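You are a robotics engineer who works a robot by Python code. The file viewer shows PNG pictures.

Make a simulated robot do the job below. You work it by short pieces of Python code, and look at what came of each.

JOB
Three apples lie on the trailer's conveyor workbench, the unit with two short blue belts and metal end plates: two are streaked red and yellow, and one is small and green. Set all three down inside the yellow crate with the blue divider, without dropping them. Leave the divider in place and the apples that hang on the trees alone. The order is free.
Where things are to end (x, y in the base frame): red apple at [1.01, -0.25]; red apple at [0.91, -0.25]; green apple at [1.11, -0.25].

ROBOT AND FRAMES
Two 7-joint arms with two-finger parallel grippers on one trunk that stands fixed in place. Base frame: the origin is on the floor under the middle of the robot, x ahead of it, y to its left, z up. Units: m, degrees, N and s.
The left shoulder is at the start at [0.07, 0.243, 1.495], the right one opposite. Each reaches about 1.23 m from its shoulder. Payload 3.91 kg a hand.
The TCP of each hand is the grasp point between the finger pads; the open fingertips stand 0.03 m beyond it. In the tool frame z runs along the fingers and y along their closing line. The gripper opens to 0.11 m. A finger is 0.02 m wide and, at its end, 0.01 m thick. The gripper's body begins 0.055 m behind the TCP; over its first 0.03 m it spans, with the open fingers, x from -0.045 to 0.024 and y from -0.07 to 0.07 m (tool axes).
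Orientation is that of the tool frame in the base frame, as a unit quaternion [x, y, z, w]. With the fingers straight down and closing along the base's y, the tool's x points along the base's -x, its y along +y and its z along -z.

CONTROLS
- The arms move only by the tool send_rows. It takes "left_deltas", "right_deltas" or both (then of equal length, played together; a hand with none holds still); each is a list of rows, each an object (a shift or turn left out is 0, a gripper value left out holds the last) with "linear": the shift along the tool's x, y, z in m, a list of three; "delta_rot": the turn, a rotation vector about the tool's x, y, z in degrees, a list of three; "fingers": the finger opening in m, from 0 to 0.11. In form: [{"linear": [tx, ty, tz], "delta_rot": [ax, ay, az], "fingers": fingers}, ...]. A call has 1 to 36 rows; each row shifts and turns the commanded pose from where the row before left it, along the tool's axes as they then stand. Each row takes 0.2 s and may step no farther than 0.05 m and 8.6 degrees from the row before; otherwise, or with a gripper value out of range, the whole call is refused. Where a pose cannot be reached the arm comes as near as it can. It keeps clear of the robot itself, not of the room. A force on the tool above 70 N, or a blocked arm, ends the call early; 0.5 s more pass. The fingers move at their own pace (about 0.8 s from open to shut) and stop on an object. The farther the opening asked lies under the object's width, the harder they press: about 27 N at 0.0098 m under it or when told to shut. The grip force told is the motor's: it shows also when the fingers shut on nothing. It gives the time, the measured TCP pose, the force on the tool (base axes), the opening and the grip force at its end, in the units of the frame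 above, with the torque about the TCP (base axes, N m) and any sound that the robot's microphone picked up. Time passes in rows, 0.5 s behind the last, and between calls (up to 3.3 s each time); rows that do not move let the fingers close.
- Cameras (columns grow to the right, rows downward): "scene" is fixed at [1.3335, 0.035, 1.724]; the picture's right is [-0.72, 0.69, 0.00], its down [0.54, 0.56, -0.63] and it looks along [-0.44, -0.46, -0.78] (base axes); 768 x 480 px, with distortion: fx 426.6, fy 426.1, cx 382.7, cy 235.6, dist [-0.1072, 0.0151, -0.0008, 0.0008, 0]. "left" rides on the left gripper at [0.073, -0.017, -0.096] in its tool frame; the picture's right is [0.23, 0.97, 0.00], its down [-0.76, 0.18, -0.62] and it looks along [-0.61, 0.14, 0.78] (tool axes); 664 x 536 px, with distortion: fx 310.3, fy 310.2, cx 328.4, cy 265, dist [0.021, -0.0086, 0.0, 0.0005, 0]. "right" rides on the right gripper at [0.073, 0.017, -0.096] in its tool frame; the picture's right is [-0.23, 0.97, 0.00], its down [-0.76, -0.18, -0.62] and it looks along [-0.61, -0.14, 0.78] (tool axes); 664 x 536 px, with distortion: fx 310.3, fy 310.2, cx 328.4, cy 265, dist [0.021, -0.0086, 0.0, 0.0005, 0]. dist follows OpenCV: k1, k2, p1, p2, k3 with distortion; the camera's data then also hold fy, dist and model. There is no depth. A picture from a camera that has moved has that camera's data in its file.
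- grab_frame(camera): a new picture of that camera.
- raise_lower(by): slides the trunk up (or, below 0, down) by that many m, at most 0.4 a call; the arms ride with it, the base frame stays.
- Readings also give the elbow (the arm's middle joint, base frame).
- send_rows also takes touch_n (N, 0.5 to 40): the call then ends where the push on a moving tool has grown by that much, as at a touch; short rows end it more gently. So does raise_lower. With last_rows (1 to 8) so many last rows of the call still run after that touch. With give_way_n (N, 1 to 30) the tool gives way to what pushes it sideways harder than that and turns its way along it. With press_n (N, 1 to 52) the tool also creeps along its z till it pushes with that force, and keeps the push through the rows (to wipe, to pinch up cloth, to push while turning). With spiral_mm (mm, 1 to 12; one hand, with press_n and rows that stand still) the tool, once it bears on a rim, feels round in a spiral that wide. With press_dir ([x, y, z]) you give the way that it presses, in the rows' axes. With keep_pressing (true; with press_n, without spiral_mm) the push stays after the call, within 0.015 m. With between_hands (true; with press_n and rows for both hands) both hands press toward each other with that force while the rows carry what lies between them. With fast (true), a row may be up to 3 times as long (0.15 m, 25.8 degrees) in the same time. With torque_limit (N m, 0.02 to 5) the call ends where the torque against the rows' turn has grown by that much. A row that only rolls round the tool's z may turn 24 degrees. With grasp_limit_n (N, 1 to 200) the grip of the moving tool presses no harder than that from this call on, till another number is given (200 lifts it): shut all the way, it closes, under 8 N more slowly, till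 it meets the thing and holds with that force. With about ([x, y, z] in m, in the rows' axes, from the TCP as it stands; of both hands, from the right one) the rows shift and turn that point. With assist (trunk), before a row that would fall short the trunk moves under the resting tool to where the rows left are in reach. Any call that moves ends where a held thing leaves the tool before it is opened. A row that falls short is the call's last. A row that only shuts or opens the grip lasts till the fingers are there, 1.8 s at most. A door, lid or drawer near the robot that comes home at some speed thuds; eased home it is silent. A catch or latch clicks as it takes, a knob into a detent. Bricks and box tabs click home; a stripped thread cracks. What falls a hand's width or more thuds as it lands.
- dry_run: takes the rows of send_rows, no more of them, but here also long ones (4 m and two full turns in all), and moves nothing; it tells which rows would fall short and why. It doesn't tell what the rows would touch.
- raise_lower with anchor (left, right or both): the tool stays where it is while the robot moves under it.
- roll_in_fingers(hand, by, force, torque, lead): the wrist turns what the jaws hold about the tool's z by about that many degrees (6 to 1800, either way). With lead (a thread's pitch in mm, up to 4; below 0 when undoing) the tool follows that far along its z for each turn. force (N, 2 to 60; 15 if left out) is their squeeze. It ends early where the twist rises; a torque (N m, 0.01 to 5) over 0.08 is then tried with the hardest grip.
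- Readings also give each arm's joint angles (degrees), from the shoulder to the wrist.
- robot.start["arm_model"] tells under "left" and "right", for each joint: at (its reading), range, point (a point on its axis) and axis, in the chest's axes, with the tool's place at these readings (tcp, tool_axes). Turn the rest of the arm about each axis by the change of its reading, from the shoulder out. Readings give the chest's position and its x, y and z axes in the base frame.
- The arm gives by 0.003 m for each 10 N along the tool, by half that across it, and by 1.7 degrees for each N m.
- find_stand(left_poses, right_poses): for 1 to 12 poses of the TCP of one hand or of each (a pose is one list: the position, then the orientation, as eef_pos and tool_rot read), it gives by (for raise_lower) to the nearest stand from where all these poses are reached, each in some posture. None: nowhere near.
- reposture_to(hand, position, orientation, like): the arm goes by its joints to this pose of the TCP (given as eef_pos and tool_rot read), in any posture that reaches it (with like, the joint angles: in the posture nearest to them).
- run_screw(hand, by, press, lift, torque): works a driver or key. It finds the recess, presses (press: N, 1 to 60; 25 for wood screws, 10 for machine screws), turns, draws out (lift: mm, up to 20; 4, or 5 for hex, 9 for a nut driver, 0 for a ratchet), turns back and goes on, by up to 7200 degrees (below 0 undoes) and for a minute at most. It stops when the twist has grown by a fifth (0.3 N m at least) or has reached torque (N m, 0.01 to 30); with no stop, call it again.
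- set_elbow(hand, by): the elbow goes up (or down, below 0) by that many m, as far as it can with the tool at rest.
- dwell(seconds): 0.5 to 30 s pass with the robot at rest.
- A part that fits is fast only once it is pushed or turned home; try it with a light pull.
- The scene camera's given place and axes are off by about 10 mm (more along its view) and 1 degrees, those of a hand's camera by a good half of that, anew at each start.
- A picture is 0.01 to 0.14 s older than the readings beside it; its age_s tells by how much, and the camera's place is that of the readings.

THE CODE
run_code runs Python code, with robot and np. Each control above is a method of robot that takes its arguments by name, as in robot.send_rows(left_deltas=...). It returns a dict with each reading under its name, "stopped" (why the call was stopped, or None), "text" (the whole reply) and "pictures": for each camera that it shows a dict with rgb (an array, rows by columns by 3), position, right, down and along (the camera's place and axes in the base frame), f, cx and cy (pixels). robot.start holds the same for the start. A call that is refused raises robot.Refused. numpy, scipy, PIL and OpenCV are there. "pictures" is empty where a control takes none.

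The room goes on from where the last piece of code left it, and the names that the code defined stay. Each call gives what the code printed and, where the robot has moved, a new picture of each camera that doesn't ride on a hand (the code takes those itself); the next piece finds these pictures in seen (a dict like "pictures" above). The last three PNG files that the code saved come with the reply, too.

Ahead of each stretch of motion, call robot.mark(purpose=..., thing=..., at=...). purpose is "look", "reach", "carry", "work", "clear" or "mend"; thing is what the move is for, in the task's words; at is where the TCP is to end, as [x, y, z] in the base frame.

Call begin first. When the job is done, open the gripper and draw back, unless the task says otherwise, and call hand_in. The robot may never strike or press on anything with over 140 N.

Request:
begin()

```text
The code runs in /workdir/runs/start0.
time: 0.0
left_eef_pos: [0.8504, -0.1446, 1.246]
left_tool_rot: [-0.001, 1.0, 0.001, 0.0]
left_force: [0.8, 0.3, 0.8]
left_ft_torque: [0.05, 0.0, 0.01]
left_finger_gap: 0.1102
left_gripper_force: 0.1
left_joint angles: [83.3, 10.7, -85.4, 77.5, -97.6, 91.4, -113.6]
left_elbow: [0.6059, 0.3033, 1.4352]
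right_eef_pos: [0.6158, -0.6578, 1.2226]
right_tool_rot: [-0.002, 1.0, 0.001, -0.002]
right_force: [-0.8, -0.3, 0.2]
right_ft_torque: [-0.02, 0.01, 0.01]
right_finger_gap: 0.11
right_gripper_force: 0.0
right_joint angles: [10.7, 82.2, -12.7, 107.3, 81.9, -90.3, 18.7]
right_elbow: [0.1199, -0.7768, 1.4219]
trunk travel left (down, up): [-0.94, 0.0]
chest position: [0.0131, -0.0085, 1.496]
chest axes: [[1.0, -0.0004, -0.009], [0.0004, 1.0, 0.0051], [0.009, -0.0051, 0.9999]]
at 0 s; pictures: scene
```

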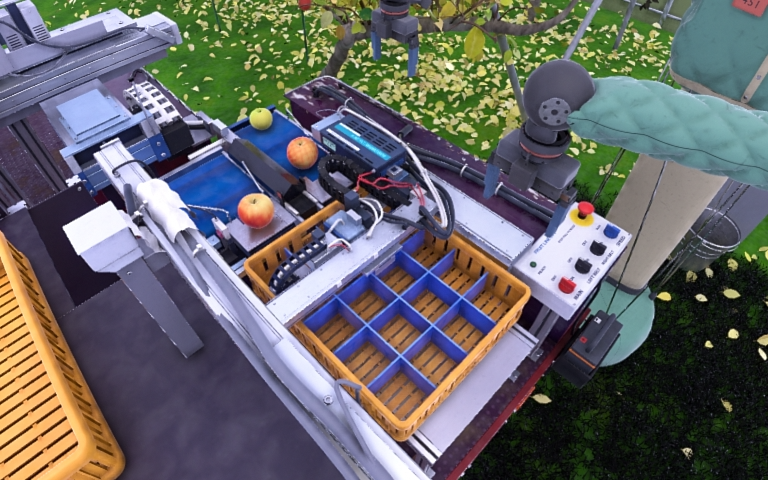

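```python
from PIL import Image
import cv2
print(robot.start.keys())
P={}
for c in ['scene','left','right']:
    r=robot.grab_frame(camera=c)
    p=r['pictures'][c]; P[c]=p
    print(c,{k:v for k,v in p.items() if k!='rgb'})
    im=Image.fromarray(p['rgb']); im=im.resize((im.width*2,im.height*2),Image.LANCZOS); im.save(c+'0.png')
print(robot.start['arm_model'])
```

```text
dict_keys(['stopped', 'text', 'time', 'left_eef_pos', 'left_tool_rot', 'left_force', 'left_ft_torque', 'left_finger_gap', 'left_gripper_force', 'left_joint angles', 'left_elbow', 'right_eef_pos', 'right_tool_rot', 'right_force', 'right_ft_torque', 'right_finger_gap', 'right_gripper_force', 'right_joint angles', 'right_elbow', 'trunk travel left (down, up)', 'chest position', 'chest axes', 'pictures', 'arm_model'])
scene {'position': array([1.3335, 0.035 , 1.724 ]), 'right': array([-0.722 ,  0.6919,  0.    ]), 'down': array([ 0.5364,  0.5597, -0.6316]), 'along': array([-0.437 , -0.456 , -0.7753]), 'f': 426.6, 'cx': 382.7, 'cy': 235.6, 'fy': 426.1, 'dist': array([-0.1072,  0.0151, -0.0008,  0.0008,  0.    ]), 'model': 'radial', 'age_s': 0.087}
left {'position': array([ 0.7779, -0.1605,  1.3424]), 'right': array([-0.228 ,  0.9736,  0.0012]), 'down': array([0.7611, 0.1775, 0.6239]), 'along': array([ 0.6072,  0.1433, -0.7816]), 'f': 310.3, 'cx': 328.4, 'cy': 265.0, 'fy': 310.2, 'dist': array([ 0.021 , -0.0086,  0.    ,  0.0005,  0.    ]), 'model': 'radial', 'age_s': 0.041}
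right {'position': array([ 0.5449, -0.64  ,  1.3183]), 'right': array([0.2264, 0.974 , 0.0033]), 'down': array([ 0.7641, -0.1797,  0.6197]), 'along': array([ 0.6042, -0.1377, -0.7848]), 'f': 310.3, 'cx': 328.4, 'cy': 265.0, 'fy': 310.2, 'dist': array([ 0.021 , -0.0086,  0.    ,  0.0005,  0.    ]), 'model': 'radial', 'age_s': 0.028}
{'left': {'at': [83.26, 10.7, -85.45, 77.51, -97.55, 91.36, -113.57], 'range': [[-66.0, 170.0], [-23.0, 147.0], [-147.0, 147.0], [2.0, 144.0], [-164.0, 164.0], [-115.0, 115.0], [-172.0, 172.0]], 'point': [[0.0565, 0.1635, 0.0005], [0.0565, 0.2501, 0.0], [0.215, 0.2802, -0.0174], [0.5919, 0.3139, -0.0557], [0.6896, 0.1821, -0.0539], [0.8251, -0.1288, -0.0406], [0.8261, -0.1293, -0.0956]], 'axis': [[0.0, -1.0, 0.0051], [0.1084, 0.0051, 0.9941], [-0.9768, -0.1851, 0.1075], [-0.0934, -0.0831, -0.9922], [-0.3993, 0.916, -0.0391], [0.9164, 0.4, 0.0127], [-0.0178, 0.009, 0.9998]], 'slides': [False, False, False, False, False, False, False], 'tcp': [0.8285, -0.1305, -0.2306], 'tool_axes': [[-0.9998, -0.0002, -0.0178], [0.0, 1.0, -0.009], [0.0178, -0.009, -0.9998]]}, 'right': {'at': [10.73, 82.23, -12.67, 107.31, 81.9, -90.3, 18.73], 'range': [[-66.0, 170.0], [-23.0, 147.0], [-147.0, 147.0], [2.0, 144.0], [-164.0, 164.0], [-115.0, 115.0], [-172.0, 172.0]], 'point': [[0.0565, -0.1482, 0.0021], [0.0565, -0.2348, 0.0025], [0.0607, -0.3957, -0.0182], [0.1078, -0.7699, -0.0674], [0.2709, -0.7531, -0.0696], [0.5921, -0.6434, -0.0641], [0.5929, -0.6439, -0.1191]], 'axis': [[0.0, -1.0, 0.0051], [-0.9808, -0.001, -0.1951], [0.0263, -0.9915, -0.1276], [0.0264, -0.1269, 0.9916], [0.9462, 0.3231, 0.0161], [0.323, -0.9463, 0.0124], [0.0143, -0.0082, -0.9999]], 'slides': [False, False, False, False, False, False, False], 'tcp': [0.5949, -0.645, -0.2541], 'tool_axes':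 [[-0.9999, -0.0021, -0.0143], [-0.002, 1.0, -0.0083], [0.0143, -0.0082, -0.9999]]}}
at 0 s; pictures: scene0.png, left0.png, right0.png
```

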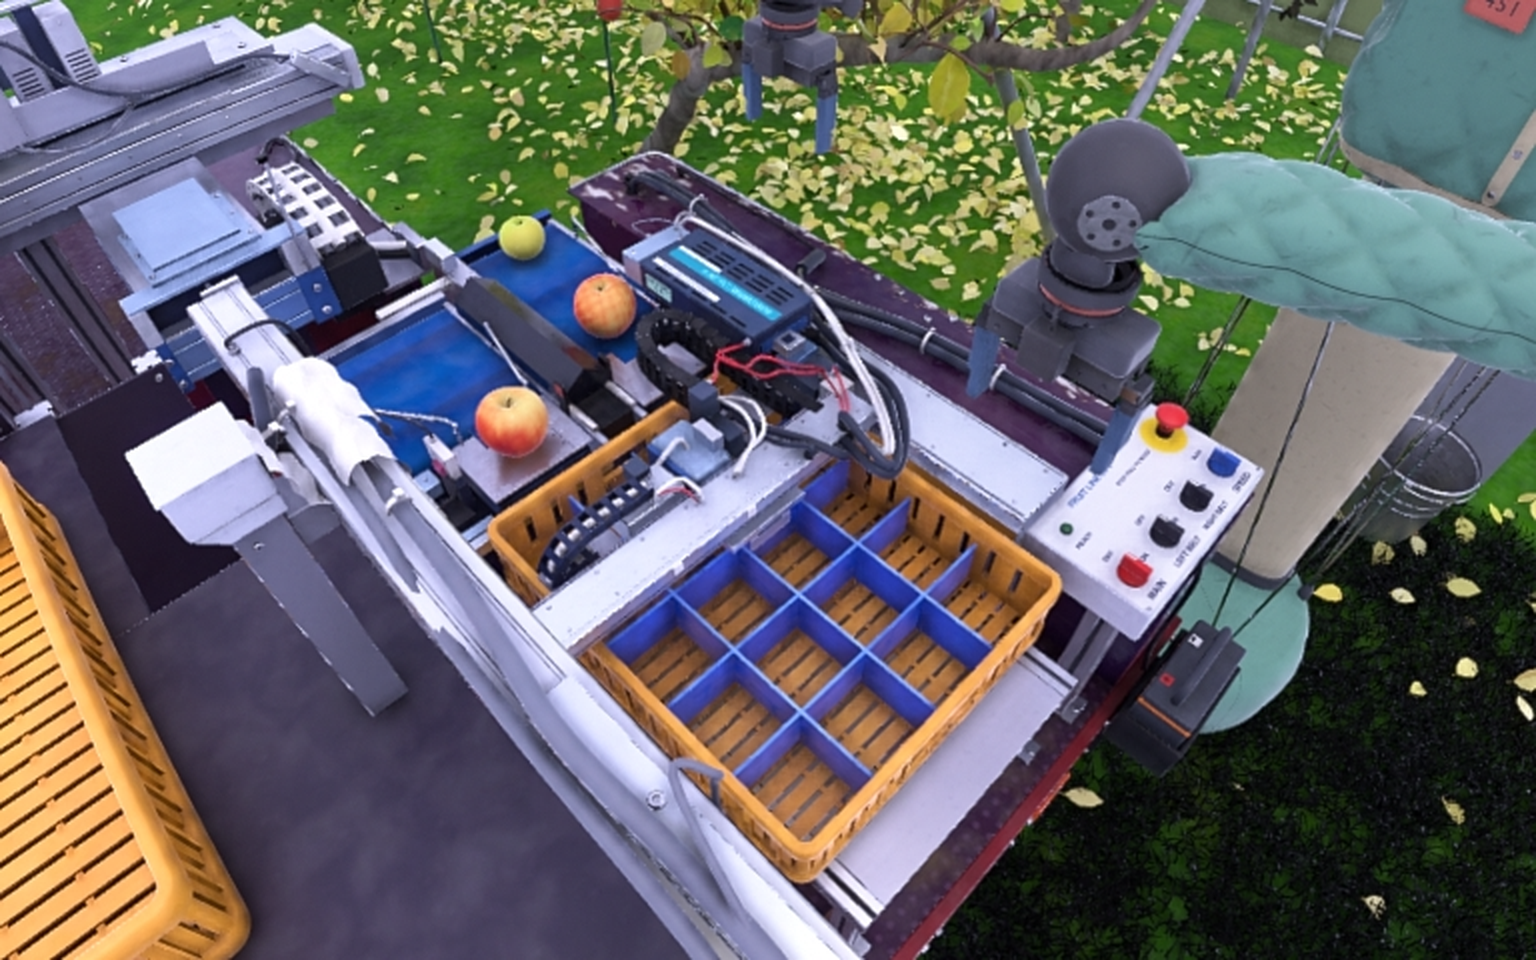

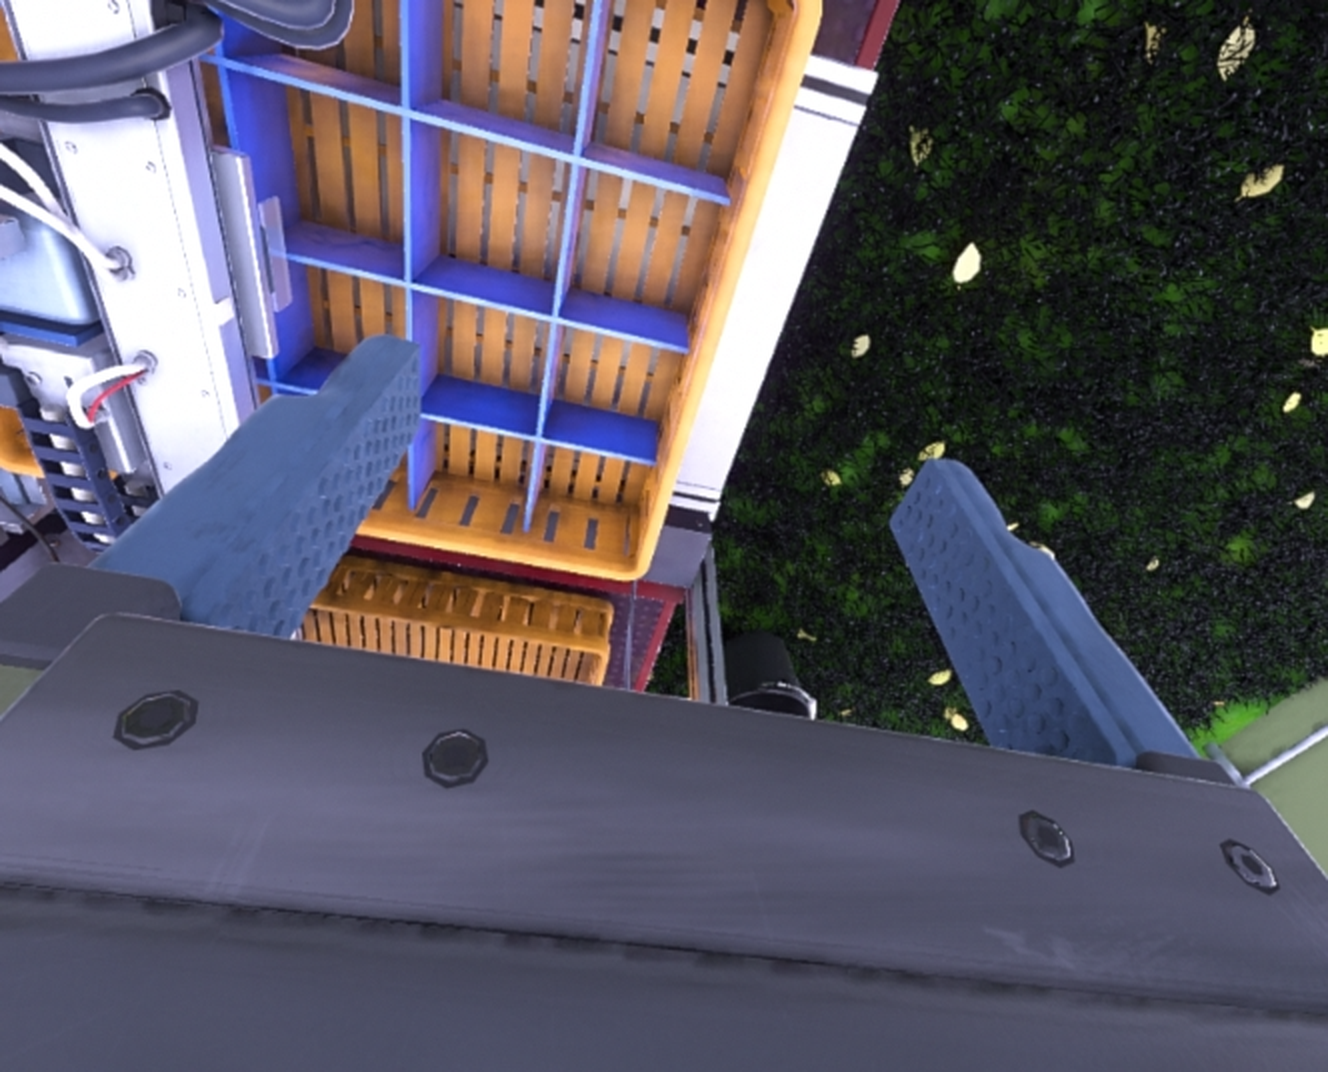

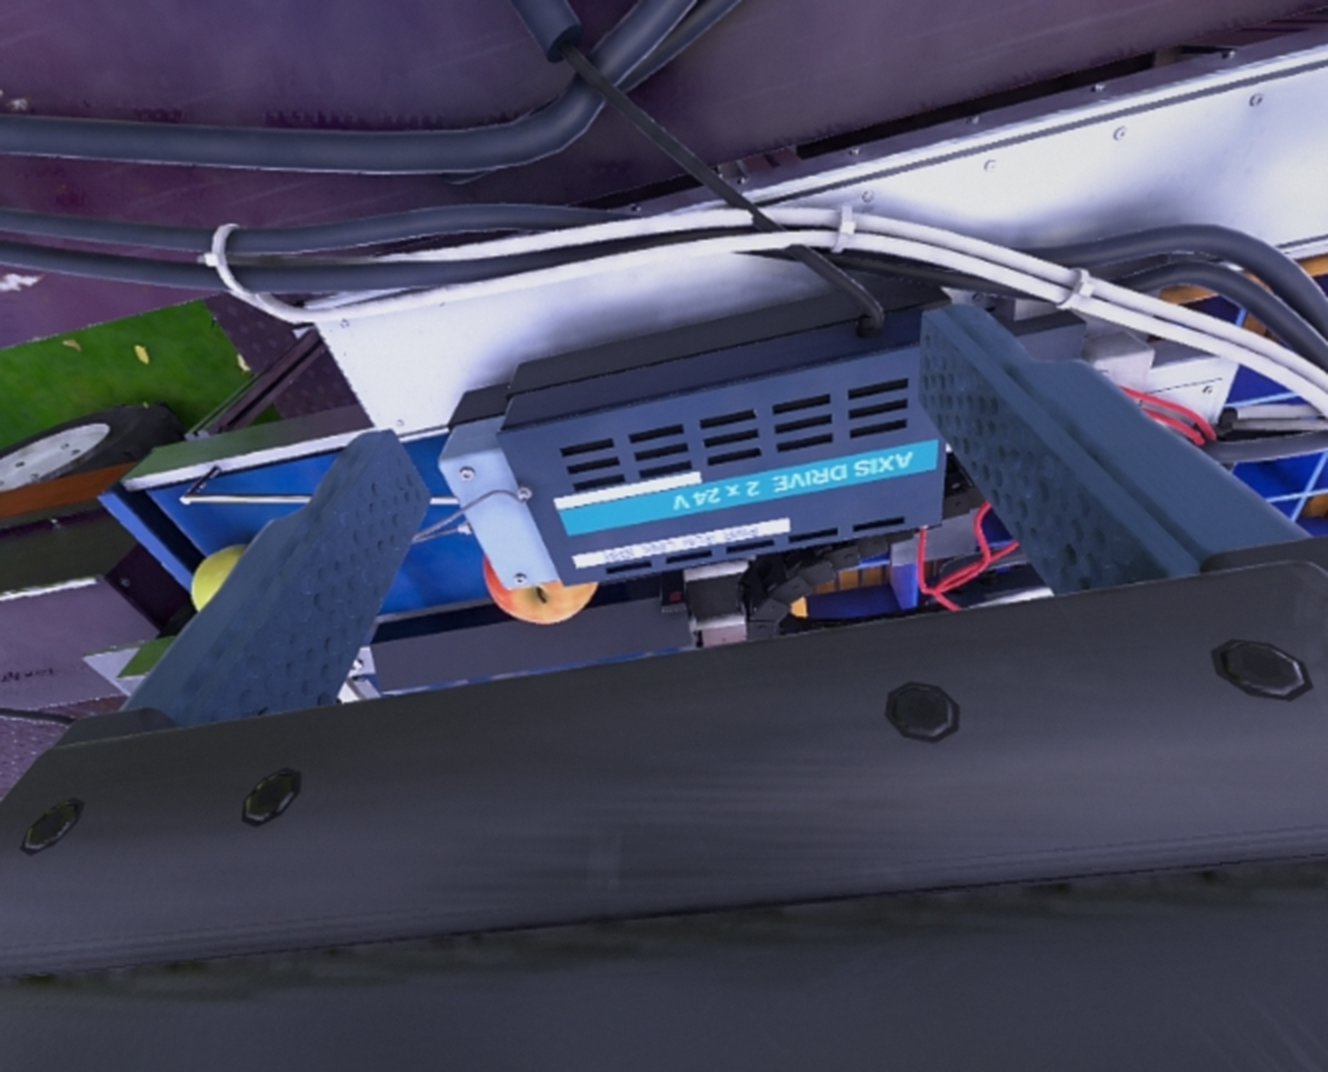

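```python
from scipy.spatial.transform import Rotation as R
def K(p): return np.array([[p['f'],0,p['cx']],[0,p.get('fy',p['f']),p['cy']],[0,0,1]])
def Rm(p): return np.array([p['right'],p['down'],p['along']])
def ray(p,u,v):
    n=cv2.undistortPointsIter(np.array([[[u,v]]],float),K(p),np.array(p['dist']),None,None,(3,100,1e-9))[0,0]
    d=Rm(p).T@np.array([n[0],n[1],1]); return np.array(p['position']),d/np.linalg.norm(d)
def proj(p,X):
    X=np.atleast_2d(np.array(X,float)); Xc=(X-p['position'])@Rm(p).T
    return cv2.projectPoints(Xc,np.zeros(3),np.zeros(3),K(p),np.array(p['dist']))[0][:,0]
def tri(*rays):
    A=np.zeros((3,3));b=np.zeros(3)
    for o,d in rays:
        M=np.eye(3)-np.outer(d,d);A+=M;b+=M@o
    X=np.linalg.solve(A,b)
    return X.round(4),[round(float(np.linalg.norm(np.cross(X-o,d))),4) for o,d in rays]
def onz(p,u,v,z):
    o,d=ray(p,u,v); return (o+d*(z-o[2])/d[2]).round(4)
def r2(p,u,v): return ray(p,(u+.5)/2-.5,(v+.5)/2-.5)
def crop(p,box,s,name,step=20):
    from PIL import ImageDraw
    im=Image.fromarray(p['rgb']).crop(box); im=im.resize((im.width*s,im.height*s),Image.BICUBIC)
    d=ImageDraw.Draw(im)
    for u in range(-(-box[0]//step)*step,box[2],step):
        x=(u-box[0]+.5)*s; d.line([(x,0),(x,8)],fill='lime'); d.text((x+2,8),str(u),fill='lime')
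    for v in range(-(-box[1]//step)*step,box[3],step):
        y=(v-box[1]+.5)*s; d.line([(0,y),(8,y)],fill='lime'); d.text((10,y-4),str(v),fill='lime')
    im.save(name)
S,L,Rr=P['scene'],P['left'],P['right']
for a,b in [((803,712),(540,435)),((866,648),(556,318)),((924,594),(578,158)),((800,594),(410,285)),((860,541),(407,112)),((803,503),(222,60)),((803,858),(640,572))]:
    print(tri(r2(S,*a),r2(L,*b)))
print('apples')
print(tri(r2(S,604,306),r2(Rr,541,570)))
print(tri(r2(S,522,238),r2(Rr,232,583)))
crop(S,(200,80,420,260),6,'a.png')
crop(S,(280,200,540,450),5,'b.png')
crop(Rr,(60,180,420,360),4,'c.png')
```

```text
(array([ 1.0559, -0.1973,  0.8855]), [0.0015, 0.0015])
(array([ 0.9545, -0.1988,  0.8882]), [0.0038, 0.0038])
(array([ 0.8521, -0.1997,  0.8815]), [0.0048, 0.0048])
(array([ 0.9561, -0.3014,  0.883 ]), [0.0011, 0.0011])
(array([ 0.8513, -0.3031,  0.881 ]), [0.0022, 0.0022])
(array([ 0.8514, -0.4056,  0.8692]), [0.0059, 0.0059])
(array([ 1.1656, -0.0883,  0.9117]), [0.0025, 0.0025])
apples
(array([ 0.8496, -0.8042,  0.9437]), [0.0023, 0.0023])
(array([ 0.8222, -1.0764,  0.9148]), [0.0077, 0.0077])
at 0 s; pictures: a.png, b.png, c.png
```

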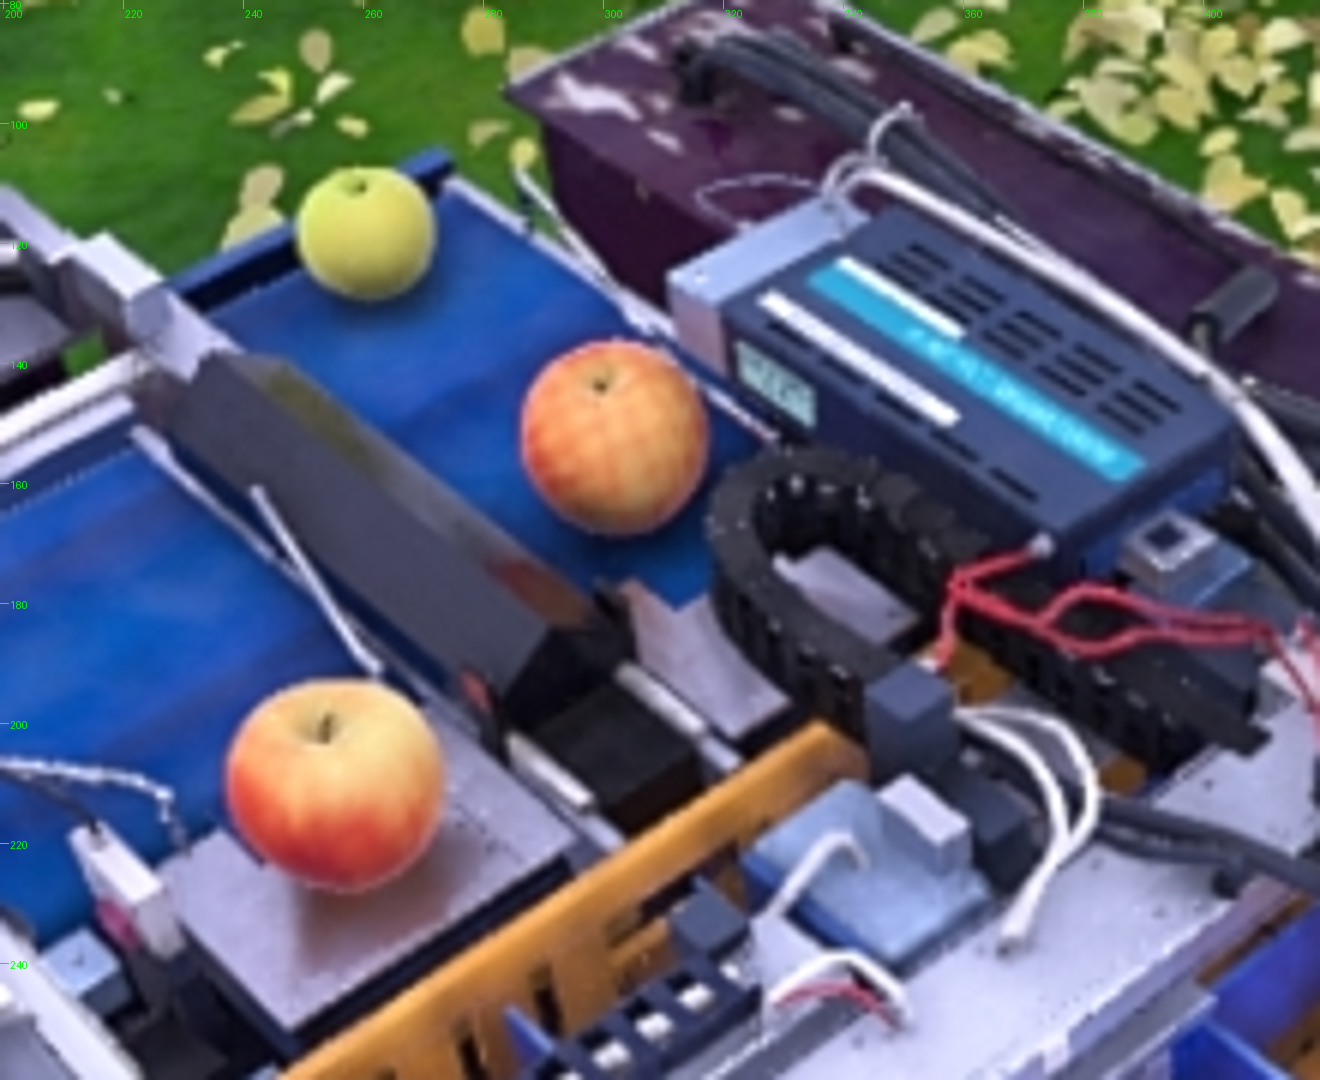

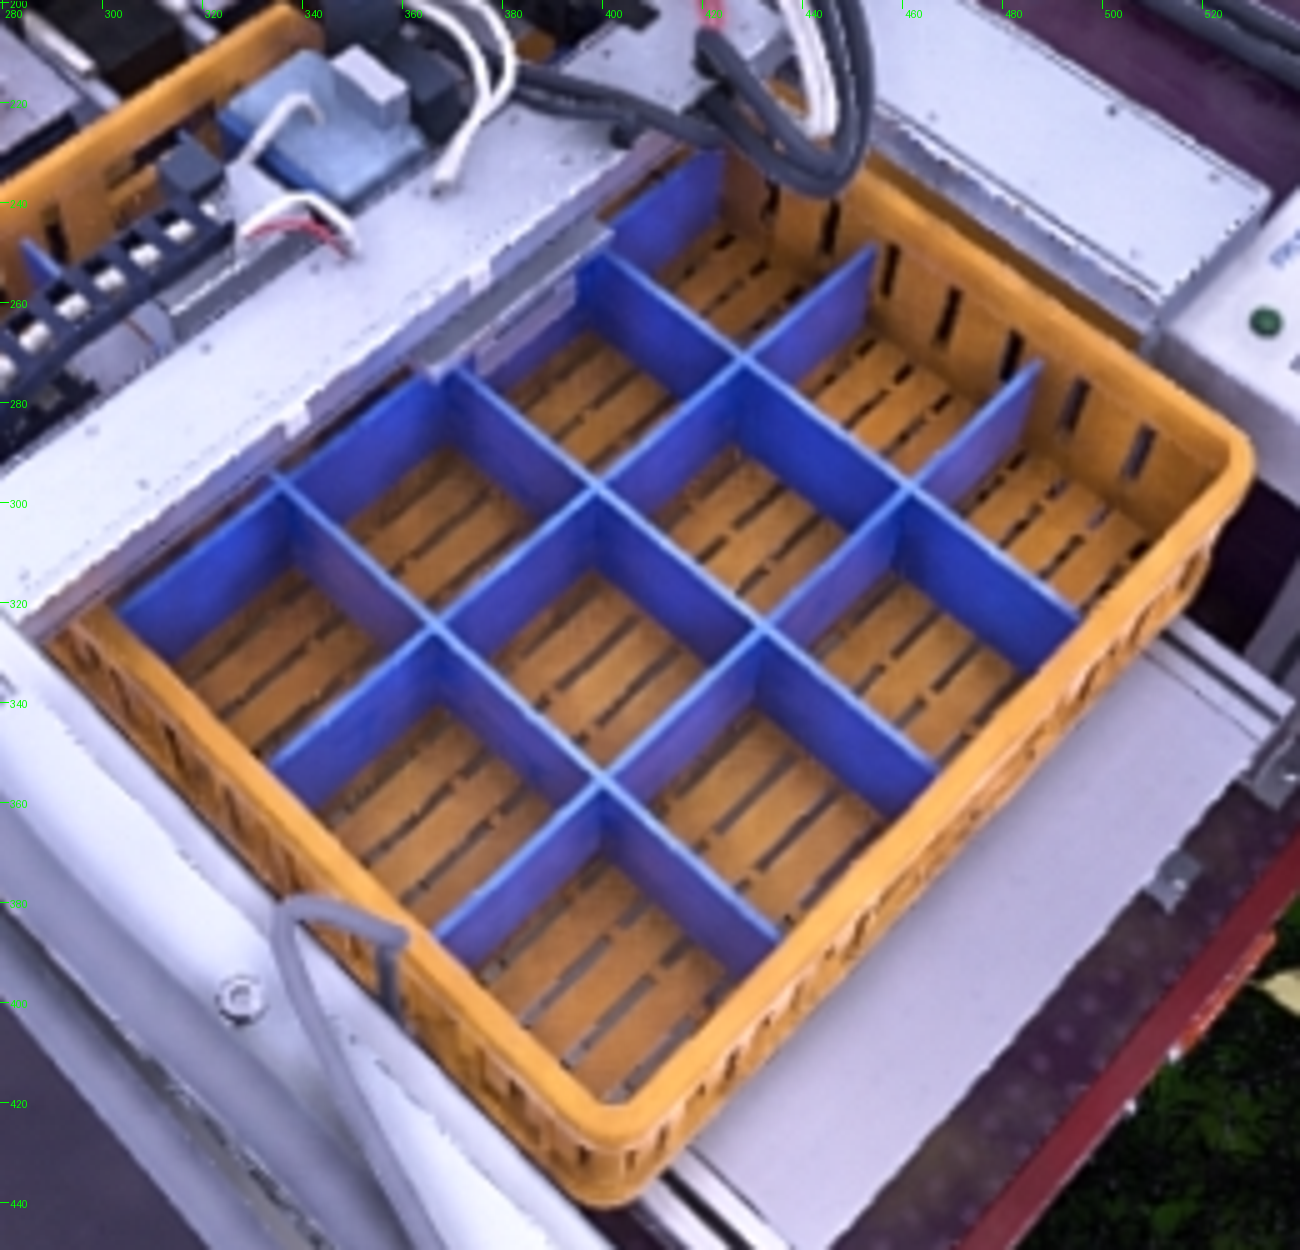

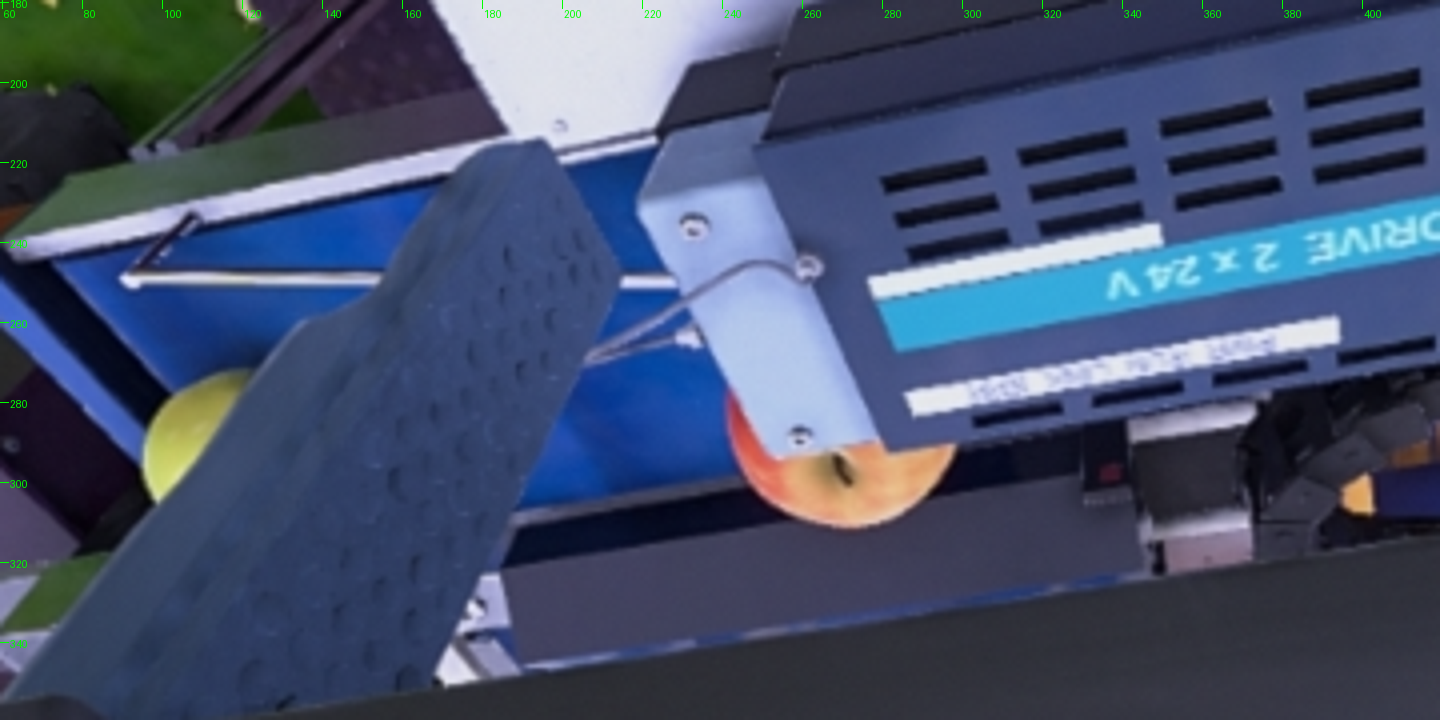

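```python
def ca(x,y): return (200+x/6-.5,80+y/6-.5)
def cc(x,y): return (60+x/4-.5,180+y/4-.5)
def cb(x,y): return (280+x/5-.5,200+y/5-.5)
SR={'box xmin ymin':((890,205),(755,148)),'box xmax ymin':((718,305),(888,450)),'cyan':((807,280),(898,350)),'w2a':((765,297),(910,405)),'w2b':((953,418),(1338,330)),'w1a':((843,260),(872,288)),'w1b':((960,333),(1160,235)),'screw':((700,278),(800,437)),'stem':((601,385),(840,462)),'rod':((520,175),(130,280)),'plate corner':((668,275),(778,458))}
for k,(a,b) in SR.items(): print(k,tri(ray(S,*ca(*a)),ray(Rr,*cc(*b))))
print('box xmax ymax',tri(ray(S,*ca(1055,530)),r2(Rr,942,525)))
for nm,(x,y,rad) in {'A':(336,784,108),'B':(614,437,96),'G':(366,233,69)}.items():
    for z in [.92,.93,.94,.95,.96]:
        X=onz(S,*ca(x,y),z)
        a=np.arccos(ray(S,*ca(x-rad,y))[1]@ray(S,*ca(x+rad,y))[1])
        print(nm,X,round(a*np.linalg.norm(X-S['position']),4))
for h in ['left','right']:
    t=np.array(robot.start[h+'_eef_pos'])
    print(h,proj(S,[t+[0,.06,-.03],t+[0,-.06,-.03]]))
crop(S,(460,40,620,260),5,'a.png')
crop(S,(350,0,450,100),8,'b.png')
crop(L,(80,0,420,310),4,'c.png')
```

```text
box xmin ymin (array([ 0.6952, -0.7689,  1.0128]), [0.0041, 0.0041])
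box xmax ymin (array([ 0.8059, -0.7633,  1.0185]), [0.0002, 0.0002])
cyan (array([ 0.7662, -0.7473,  1.0196]), [0.001, 0.001])
w2a (array([ 0.7882, -0.7504,  1.02  ]), [0.0009, 0.0009])
w2b (array([ 0.7873, -0.6179,  1.0259]), [0.0049, 0.0049])
w1a (array([ 0.7434, -0.7486,  1.018 ]), [0.0016, 0.0016])
w1b (array([ 0.7437, -0.6633,  1.0223]), [0.0044, 0.0044])
screw (array([ 0.7963, -0.7906,  1.0147]), [0.0006, 0.0006])
stem (array([ 0.8486, -0.8034,  0.9729]), [0.0016, 0.0016])
rod (array([ 0.7348, -1.0538,  0.9194]), [0.0055, 0.0055])
plate corner (array([ 0.805 , -0.8025,  1.0139]), [0.0003, 0.0003])
box xmax ymax (array([ 0.8061, -0.5319,  1.0301]), [0.0066, 0.0066])
A [ 1.059  -0.7265  0.92  ] 0.0909
A [ 1.0624 -0.717   0.93  ] 0.0897
A [ 1.0658 -0.7075  0.94  ] 0.0886
A [ 1.0692 -0.698   0.95  ] 0.0875
A [ 1.0726 -0.6886  0.96  ] 0.0863
B [ 0.8337 -0.8277  0.92  ] 0.0925
B [ 0.8399 -0.817   0.93  ] 0.0914
B [ 0.8462 -0.8063  0.94  ] 0.0902
B [ 0.8524 -0.7955  0.95  ] 0.0891
B [ 0.8586 -0.7848  0.96  ] 0.0879
G [ 0.8276 -1.059   0.92  ] 0.0722
G [ 0.8339 -1.0453  0.93  ] 0.0713
G [ 0.8402 -1.0317  0.94  ] 0.0704
G [ 0.8465 -1.0181  0.95  ] 0.0695
G [ 0.8528 -1.0045  0.96  ] 0.0686
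left [[552.02657724 232.2258272 ]
 [491.22370657 192.71225303]]
right [[415.99530696  68.80134821]
 [381.71632396  51.56646224]]
at 0 s; pictures: a.png, b.png, c.png
```

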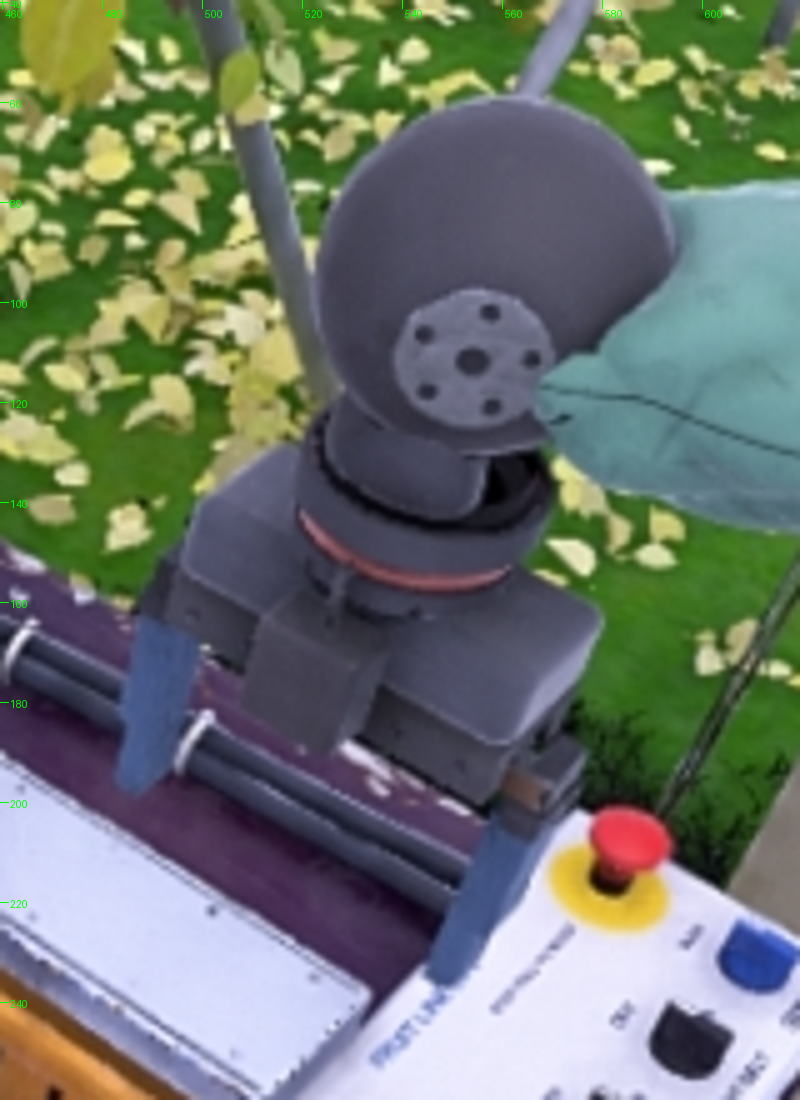

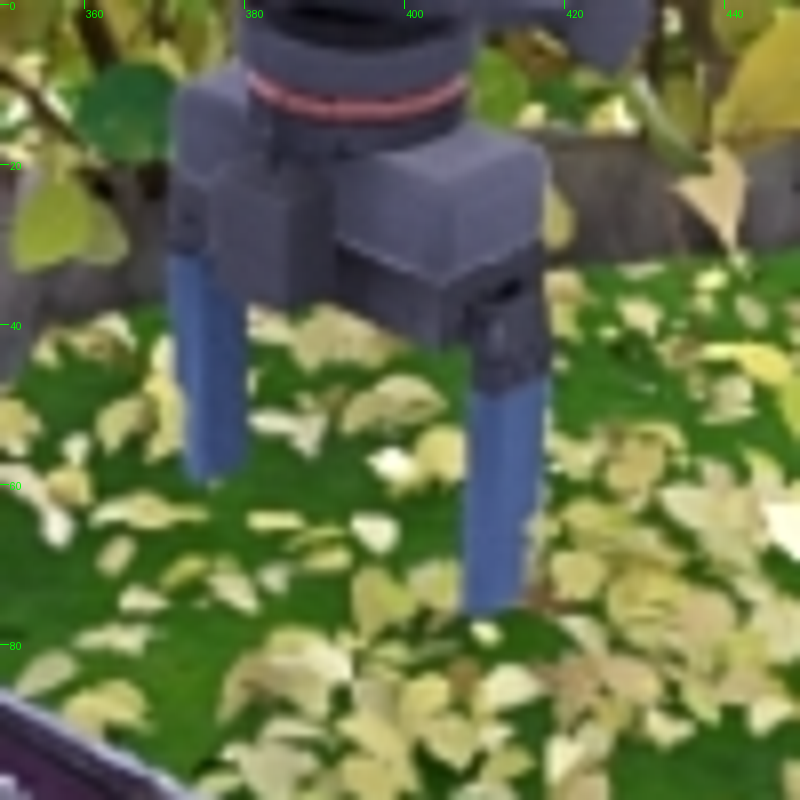

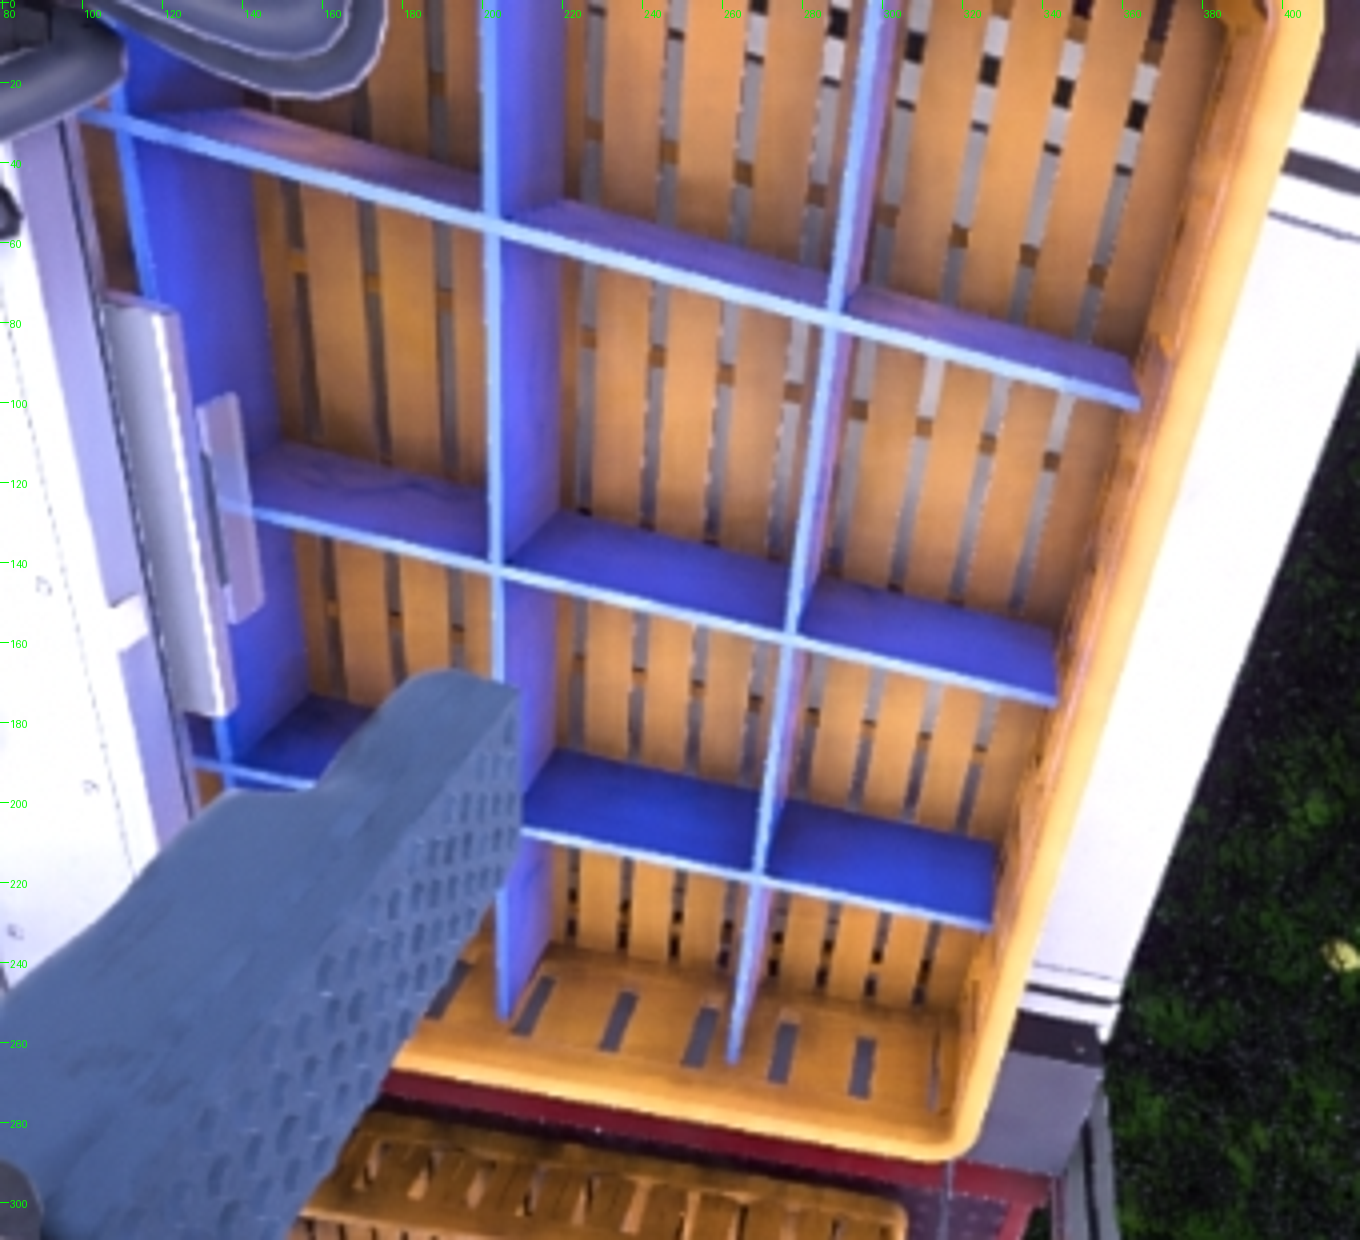

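```python
from scipy.optimize import least_squares
st=robot.start
def pose(r,h): return np.array(r[h+'_eef_pos']),R.from_quat(r[h+'_tool_rot'])
for h,p in [('left',L),('right',Rr)]:
    t,q=pose(st,h); p['tool']=(t,q); p['cam']=h
    print(h,(proj(p,[t+q.apply([x,y,.03]) for y in(-.055,.055) for x in (.01,-.01)])*2+.5).round(0))
S['cam']='scene'
def cl(x,y): return (80+x/4-.5,y/4-.5)
def h2(x,y): return ((x+.5)/2-.5,(y+.5)/2-.5)
obs={}
for k,(a,b) in SR.items():
    if k!='box xmin ymin': obs[k]=[(S,ca(*a)),(Rr,cc(*b))]
for k,(a,b) in {'d00':((603,781),(759,878)),'d10':((764,626),(793,638)),'d20':((908,486),(834,320)),'d11':((597,485),(497,571)),'d21':((744,358),(491,227)),'d02':((281,483),(228,772)),'d22':((603,254),(123,122))}.items():
    obs[k]=[(S,cb(*a)),(L,cl(*b))]
obs['f11']=[(S,cb(597,572)),(L,cl(557,512))]  # floor, not used in fit
fl=obs.pop('f11')
known=[]
t,q=pose(st,'left'); known+=[(S,(548.5,233.9),t+q.apply([0,.06,.03])),(S,(487.1,196.1),t+q.apply([0,-.06,.03]))]
t,q=pose(st,'right'); known+=[(S,(411,75),t+q.apply([0,.06,.03])),(S,(376.4,58.3),t+q.apply([0,-.06,.03]))]
planes=[['d00','d10','d20','d11','d21','d02','d22'],['cyan','w2a','w2b','w1a','w1b']]
CI={'scene':0,'left':1,'right':2}
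def corr(p,c):
    c=c[CI[p['cam']]*6:][:6]; M=Rm(p)
    p2=dict(p); p2['position']=p['position']+M.T@c[:3]
    M2=R.from_rotvec(c[3:]).as_matrix()@M
    p2['right'],p2['down'],p2['along']=M2
    return p2
def ba():
    names=list(obs)
    X0=np.array([tri(*[ray(p,*uv) for p,uv in obs[k]])[0] for k in names])
    sig=np.r_[.008,.008,.015,[np.radians(.8)]*3,[.004]*3,[np.radians(.45)]*3,[.004]*3,[np.radians(.45)]*3]
    def f(x):
        c=x[:18];X=x[18:].reshape(-1,3);r=[c/sig]
        for k,Xi in zip(names,X):
            for p,uv in obs[k]: r.append((proj(corr(p,c),Xi)[0]-uv)/.6)
        for p,uv,Xi in known: r.append((proj(corr(p,c),Xi)[0]-uv)/(1. if p['cam']=='scene' else 4.))
        for pl in planes:
            z=np.array([X[names.index(k),2] for k in pl]); r.append((z-z.mean())/.001)
        return np.concatenate(r)
    s=least_squares(f,np.r_[np.zeros(18),X0.ravel()],loss='soft_l1',x_scale=.01)
    c=s.x[:18]; print('cost',s.cost); print(c.reshape(3,6)[:,:3].round(4),np.degrees(c.reshape(3,6)[:,3:]).round(2))
    for k,Xi in zip(names,s.x[18:].reshape(-1,3)): print(k,Xi.round(4),[np.round(proj(corr(p,c),Xi)[0]-uv,1).tolist() for p,uv in obs[k]])
    return c
C=ba()
S2,L2,R2=corr(S,C),corr(L,C),corr(Rr,C)
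print('floor',tri(ray(S2,*fl[0][1]),ray(L2,*fl[1][1])))
print('B',tri(ray(S2,*ca(614,437)),ray(R2,*cc(843,410))))
print('G',tri(ray(S2,*ca(366,233)),ray(R2,*cc(235,450))))
```

```text
left [[408. 349.]
 [410. 431.]
 [889. 451.]
 [854. 517.]]
right [[412. 452.]
 [449. 519.]
 [895. 347.]
 [895. 430.]]
cost 13.127164869748794
[[ 0.0004  0.0078  0.0003]
 [-0.0065  0.0001  0.0038]
 [-0.002   0.002   0.0039]] [[-1.18 -0.46 -0.58]
 [ 0.42  0.1   0.08]
 [ 0.27  0.05 -0.23]]
box xmax ymin [ 0.7929 -0.7585  1.0375] [[-0.2, -0.2], [0.1, -0.1]]
cyan [ 0.7543 -0.7422  1.0397] [[-0.2, -0.2], [0.1, -0.1]]
w2a [ 0.7754 -0.7456  1.0395] [[0.0, -0.2], [0.0, 0.0]]
w2b [ 0.7761 -0.6192  1.0401] [[0.1, 0.4], [-0.1, -0.0]]
w1a [ 0.732  -0.7424  1.0395] [[0.0, -0.2], [0.0, 0.0]]
w1b [ 0.733  -0.662   1.0399] [[0.1, 0.2], [-0.1, 0.0]]
screw [ 0.7836 -0.7841  1.0349] [[-0.3, -0.2], [0.1, -0.1]]
stem [ 0.8344 -0.7965  0.9926] [[0.7, 0.5], [-0.2, 0.3]]
rod [ 0.7251 -1.0292  0.9518] [[-0.2, -0.4], [0.1, -0.1]]
plate corner [ 0.7918 -0.7951  1.0336] [[0.3, 0.2], [-0.1, 0.1]]
d00 [ 1.0529 -0.2003  0.9064] [[-0.2, -0.3], [0.2, 0.1]]
d10 [ 0.9532 -0.1999  0.9066] [[0.3, 0.2], [-0.2, 0.0]]
d20 [ 0.8545 -0.2001  0.9067] [[0.5, 0.4], [-0.3, -0.0]]
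d11 [ 0.9534 -0.2999  0.9067] [[-0.1, 0.1], [0.0, -0.1]]
d21 [ 0.8544 -0.2997  0.9067] [[0.1, 0.2], [-0.1, -0.0]]
d02 [ 1.0531 -0.3996  0.9065] [[0.1, 0.0], [-0.1, 0.1]]
d22 [ 0.8528 -0.3974  0.9067] [[-1.2, -2.6], [0.4, -0.1]]
floor (array([ 0.9538, -0.2979,  0.8345]), [0.0014, 0.0014])
B (array([ 0.8338, -0.7986,  0.9631]), [0.0008, 0.0008])
G (array([ 0.8104, -1.0517,  0.9457]), [0.0011, 0.0011])
at 0 s; pictures: none, as the robot has not moved
```

```python
print('tie2',tri(r2(S2,852,345),r2(R2,1080,288)))
print('tie1',tri(ray(S2,*ca(1215,385)),r2(R2,846,228)))
print('wire loop',tri(ray(S2,*ca(700,190)),ray(R2,*cc(580,360))))
print('wire top',tri(ray(S2,*ca(790,177)),ray(R2,*cc(755,262))))
print('plug',tri(ray(S2,*ca(1205,330)),r2(R2,565,45)))
print('gantry',tri(ray(S2,*cb(443,187)),r2(L2,120,263)),tri(ray(S2,*cb(352,255)),r2(L2,146,366)))
for z in (.95,.96,.97): print('A',onz(S2,*ca(336,784),z))
def ori(yaw,tilt=0,tdir=0):
    # yaw about z from 'camera toward robot'; fingers lean by tilt toward azimuth tdir
    base=R.from_euler('z',yaw,degrees=True)*R.from_quat([0,1,0,0])
    a=np.radians(tdir); ax=np.array([np.sin(a),-np.cos(a),0])
    return R.from_rotvec(ax*np.radians(tilt))*base
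print(ori(0,20,0).apply([0,0,1]))
def P7(p,q): return [float(x) for x in list(p)+list(q.as_quat())]
for nm,p,q in [('B',[.834,-.8,.98],ori(0)),('G',[.81,-1.05,.96],ori(-45)),('G10',[.81,-1.05,.96],ori(-45,10,-47)),('G20',[.81,-1.05,.96],ori(-45,20,-47)),('G30',[.81,-1.05,.96],ori(-45,30,-47)),('A10',[1.05,-.70,.98],ori(-25,10,-25)),('A20',[1.05,-.70,.98],ori(-25,20,-25)),('A30',[1.05,-.70,.98],ori(-25,30,-25)),('c2',[1.005,-.25,.89],ori(-45)),('c3',[1.105,-.25,.885],ori(-45)),('c3_10',[1.105,-.25,.885],ori(-45,10,0)),('c3_15',[1.105,-.25,.885],ori(-45,15,0))]:
    r=robot.find_stand(right_poses=[P7(p,q)]); print(nm,r['text'])
crop(L,(20,150,240,340),6,'a.png'); crop(L,(430,210,640,400),6,'b.png'); crop(S,(290,90,470,260),7,'c.png')
```

```text
tie2 (array([ 0.6902, -0.4649,  1.0076]), [0.0001, 0.0001])
tie1 (array([ 0.6426, -0.5802,  1.0074]), [0.0091, 0.0091])
wire loop (array([ 0.7402, -0.8362,  1.0355]), [0.0011, 0.0011])
wire top (array([ 0.7189, -0.778 ,  1.0508]), [0.013, 0.013])
plug (array([ 0.5448, -0.6873,  0.9317]), [0.002, 0.002])
gantry (array([ 0.9376, -0.4127,  1.0046]), [0.0004, 0.0004]) (array([ 0.9928, -0.4111,  1.0083]), [0.0007, 0.0007])
A [ 1.049  -0.7111  0.95  ]
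A [ 1.0528 -0.7014  0.96  ]
A [ 1.0565 -0.6916  0.97  ]
[ 0.34202014  0.         -0.93969262]
B by: -0.2
G by: None
G10 by: None
G20 by: None
G30 by: None
A10 by: None
A20 by: None
A30 by: -0.3
c2 by: -0.3
c3 by: None
c3_10 by: None
c3_15 by: -0.4
at 0 s; pictures: scene, a.png, b.png, c.png
```

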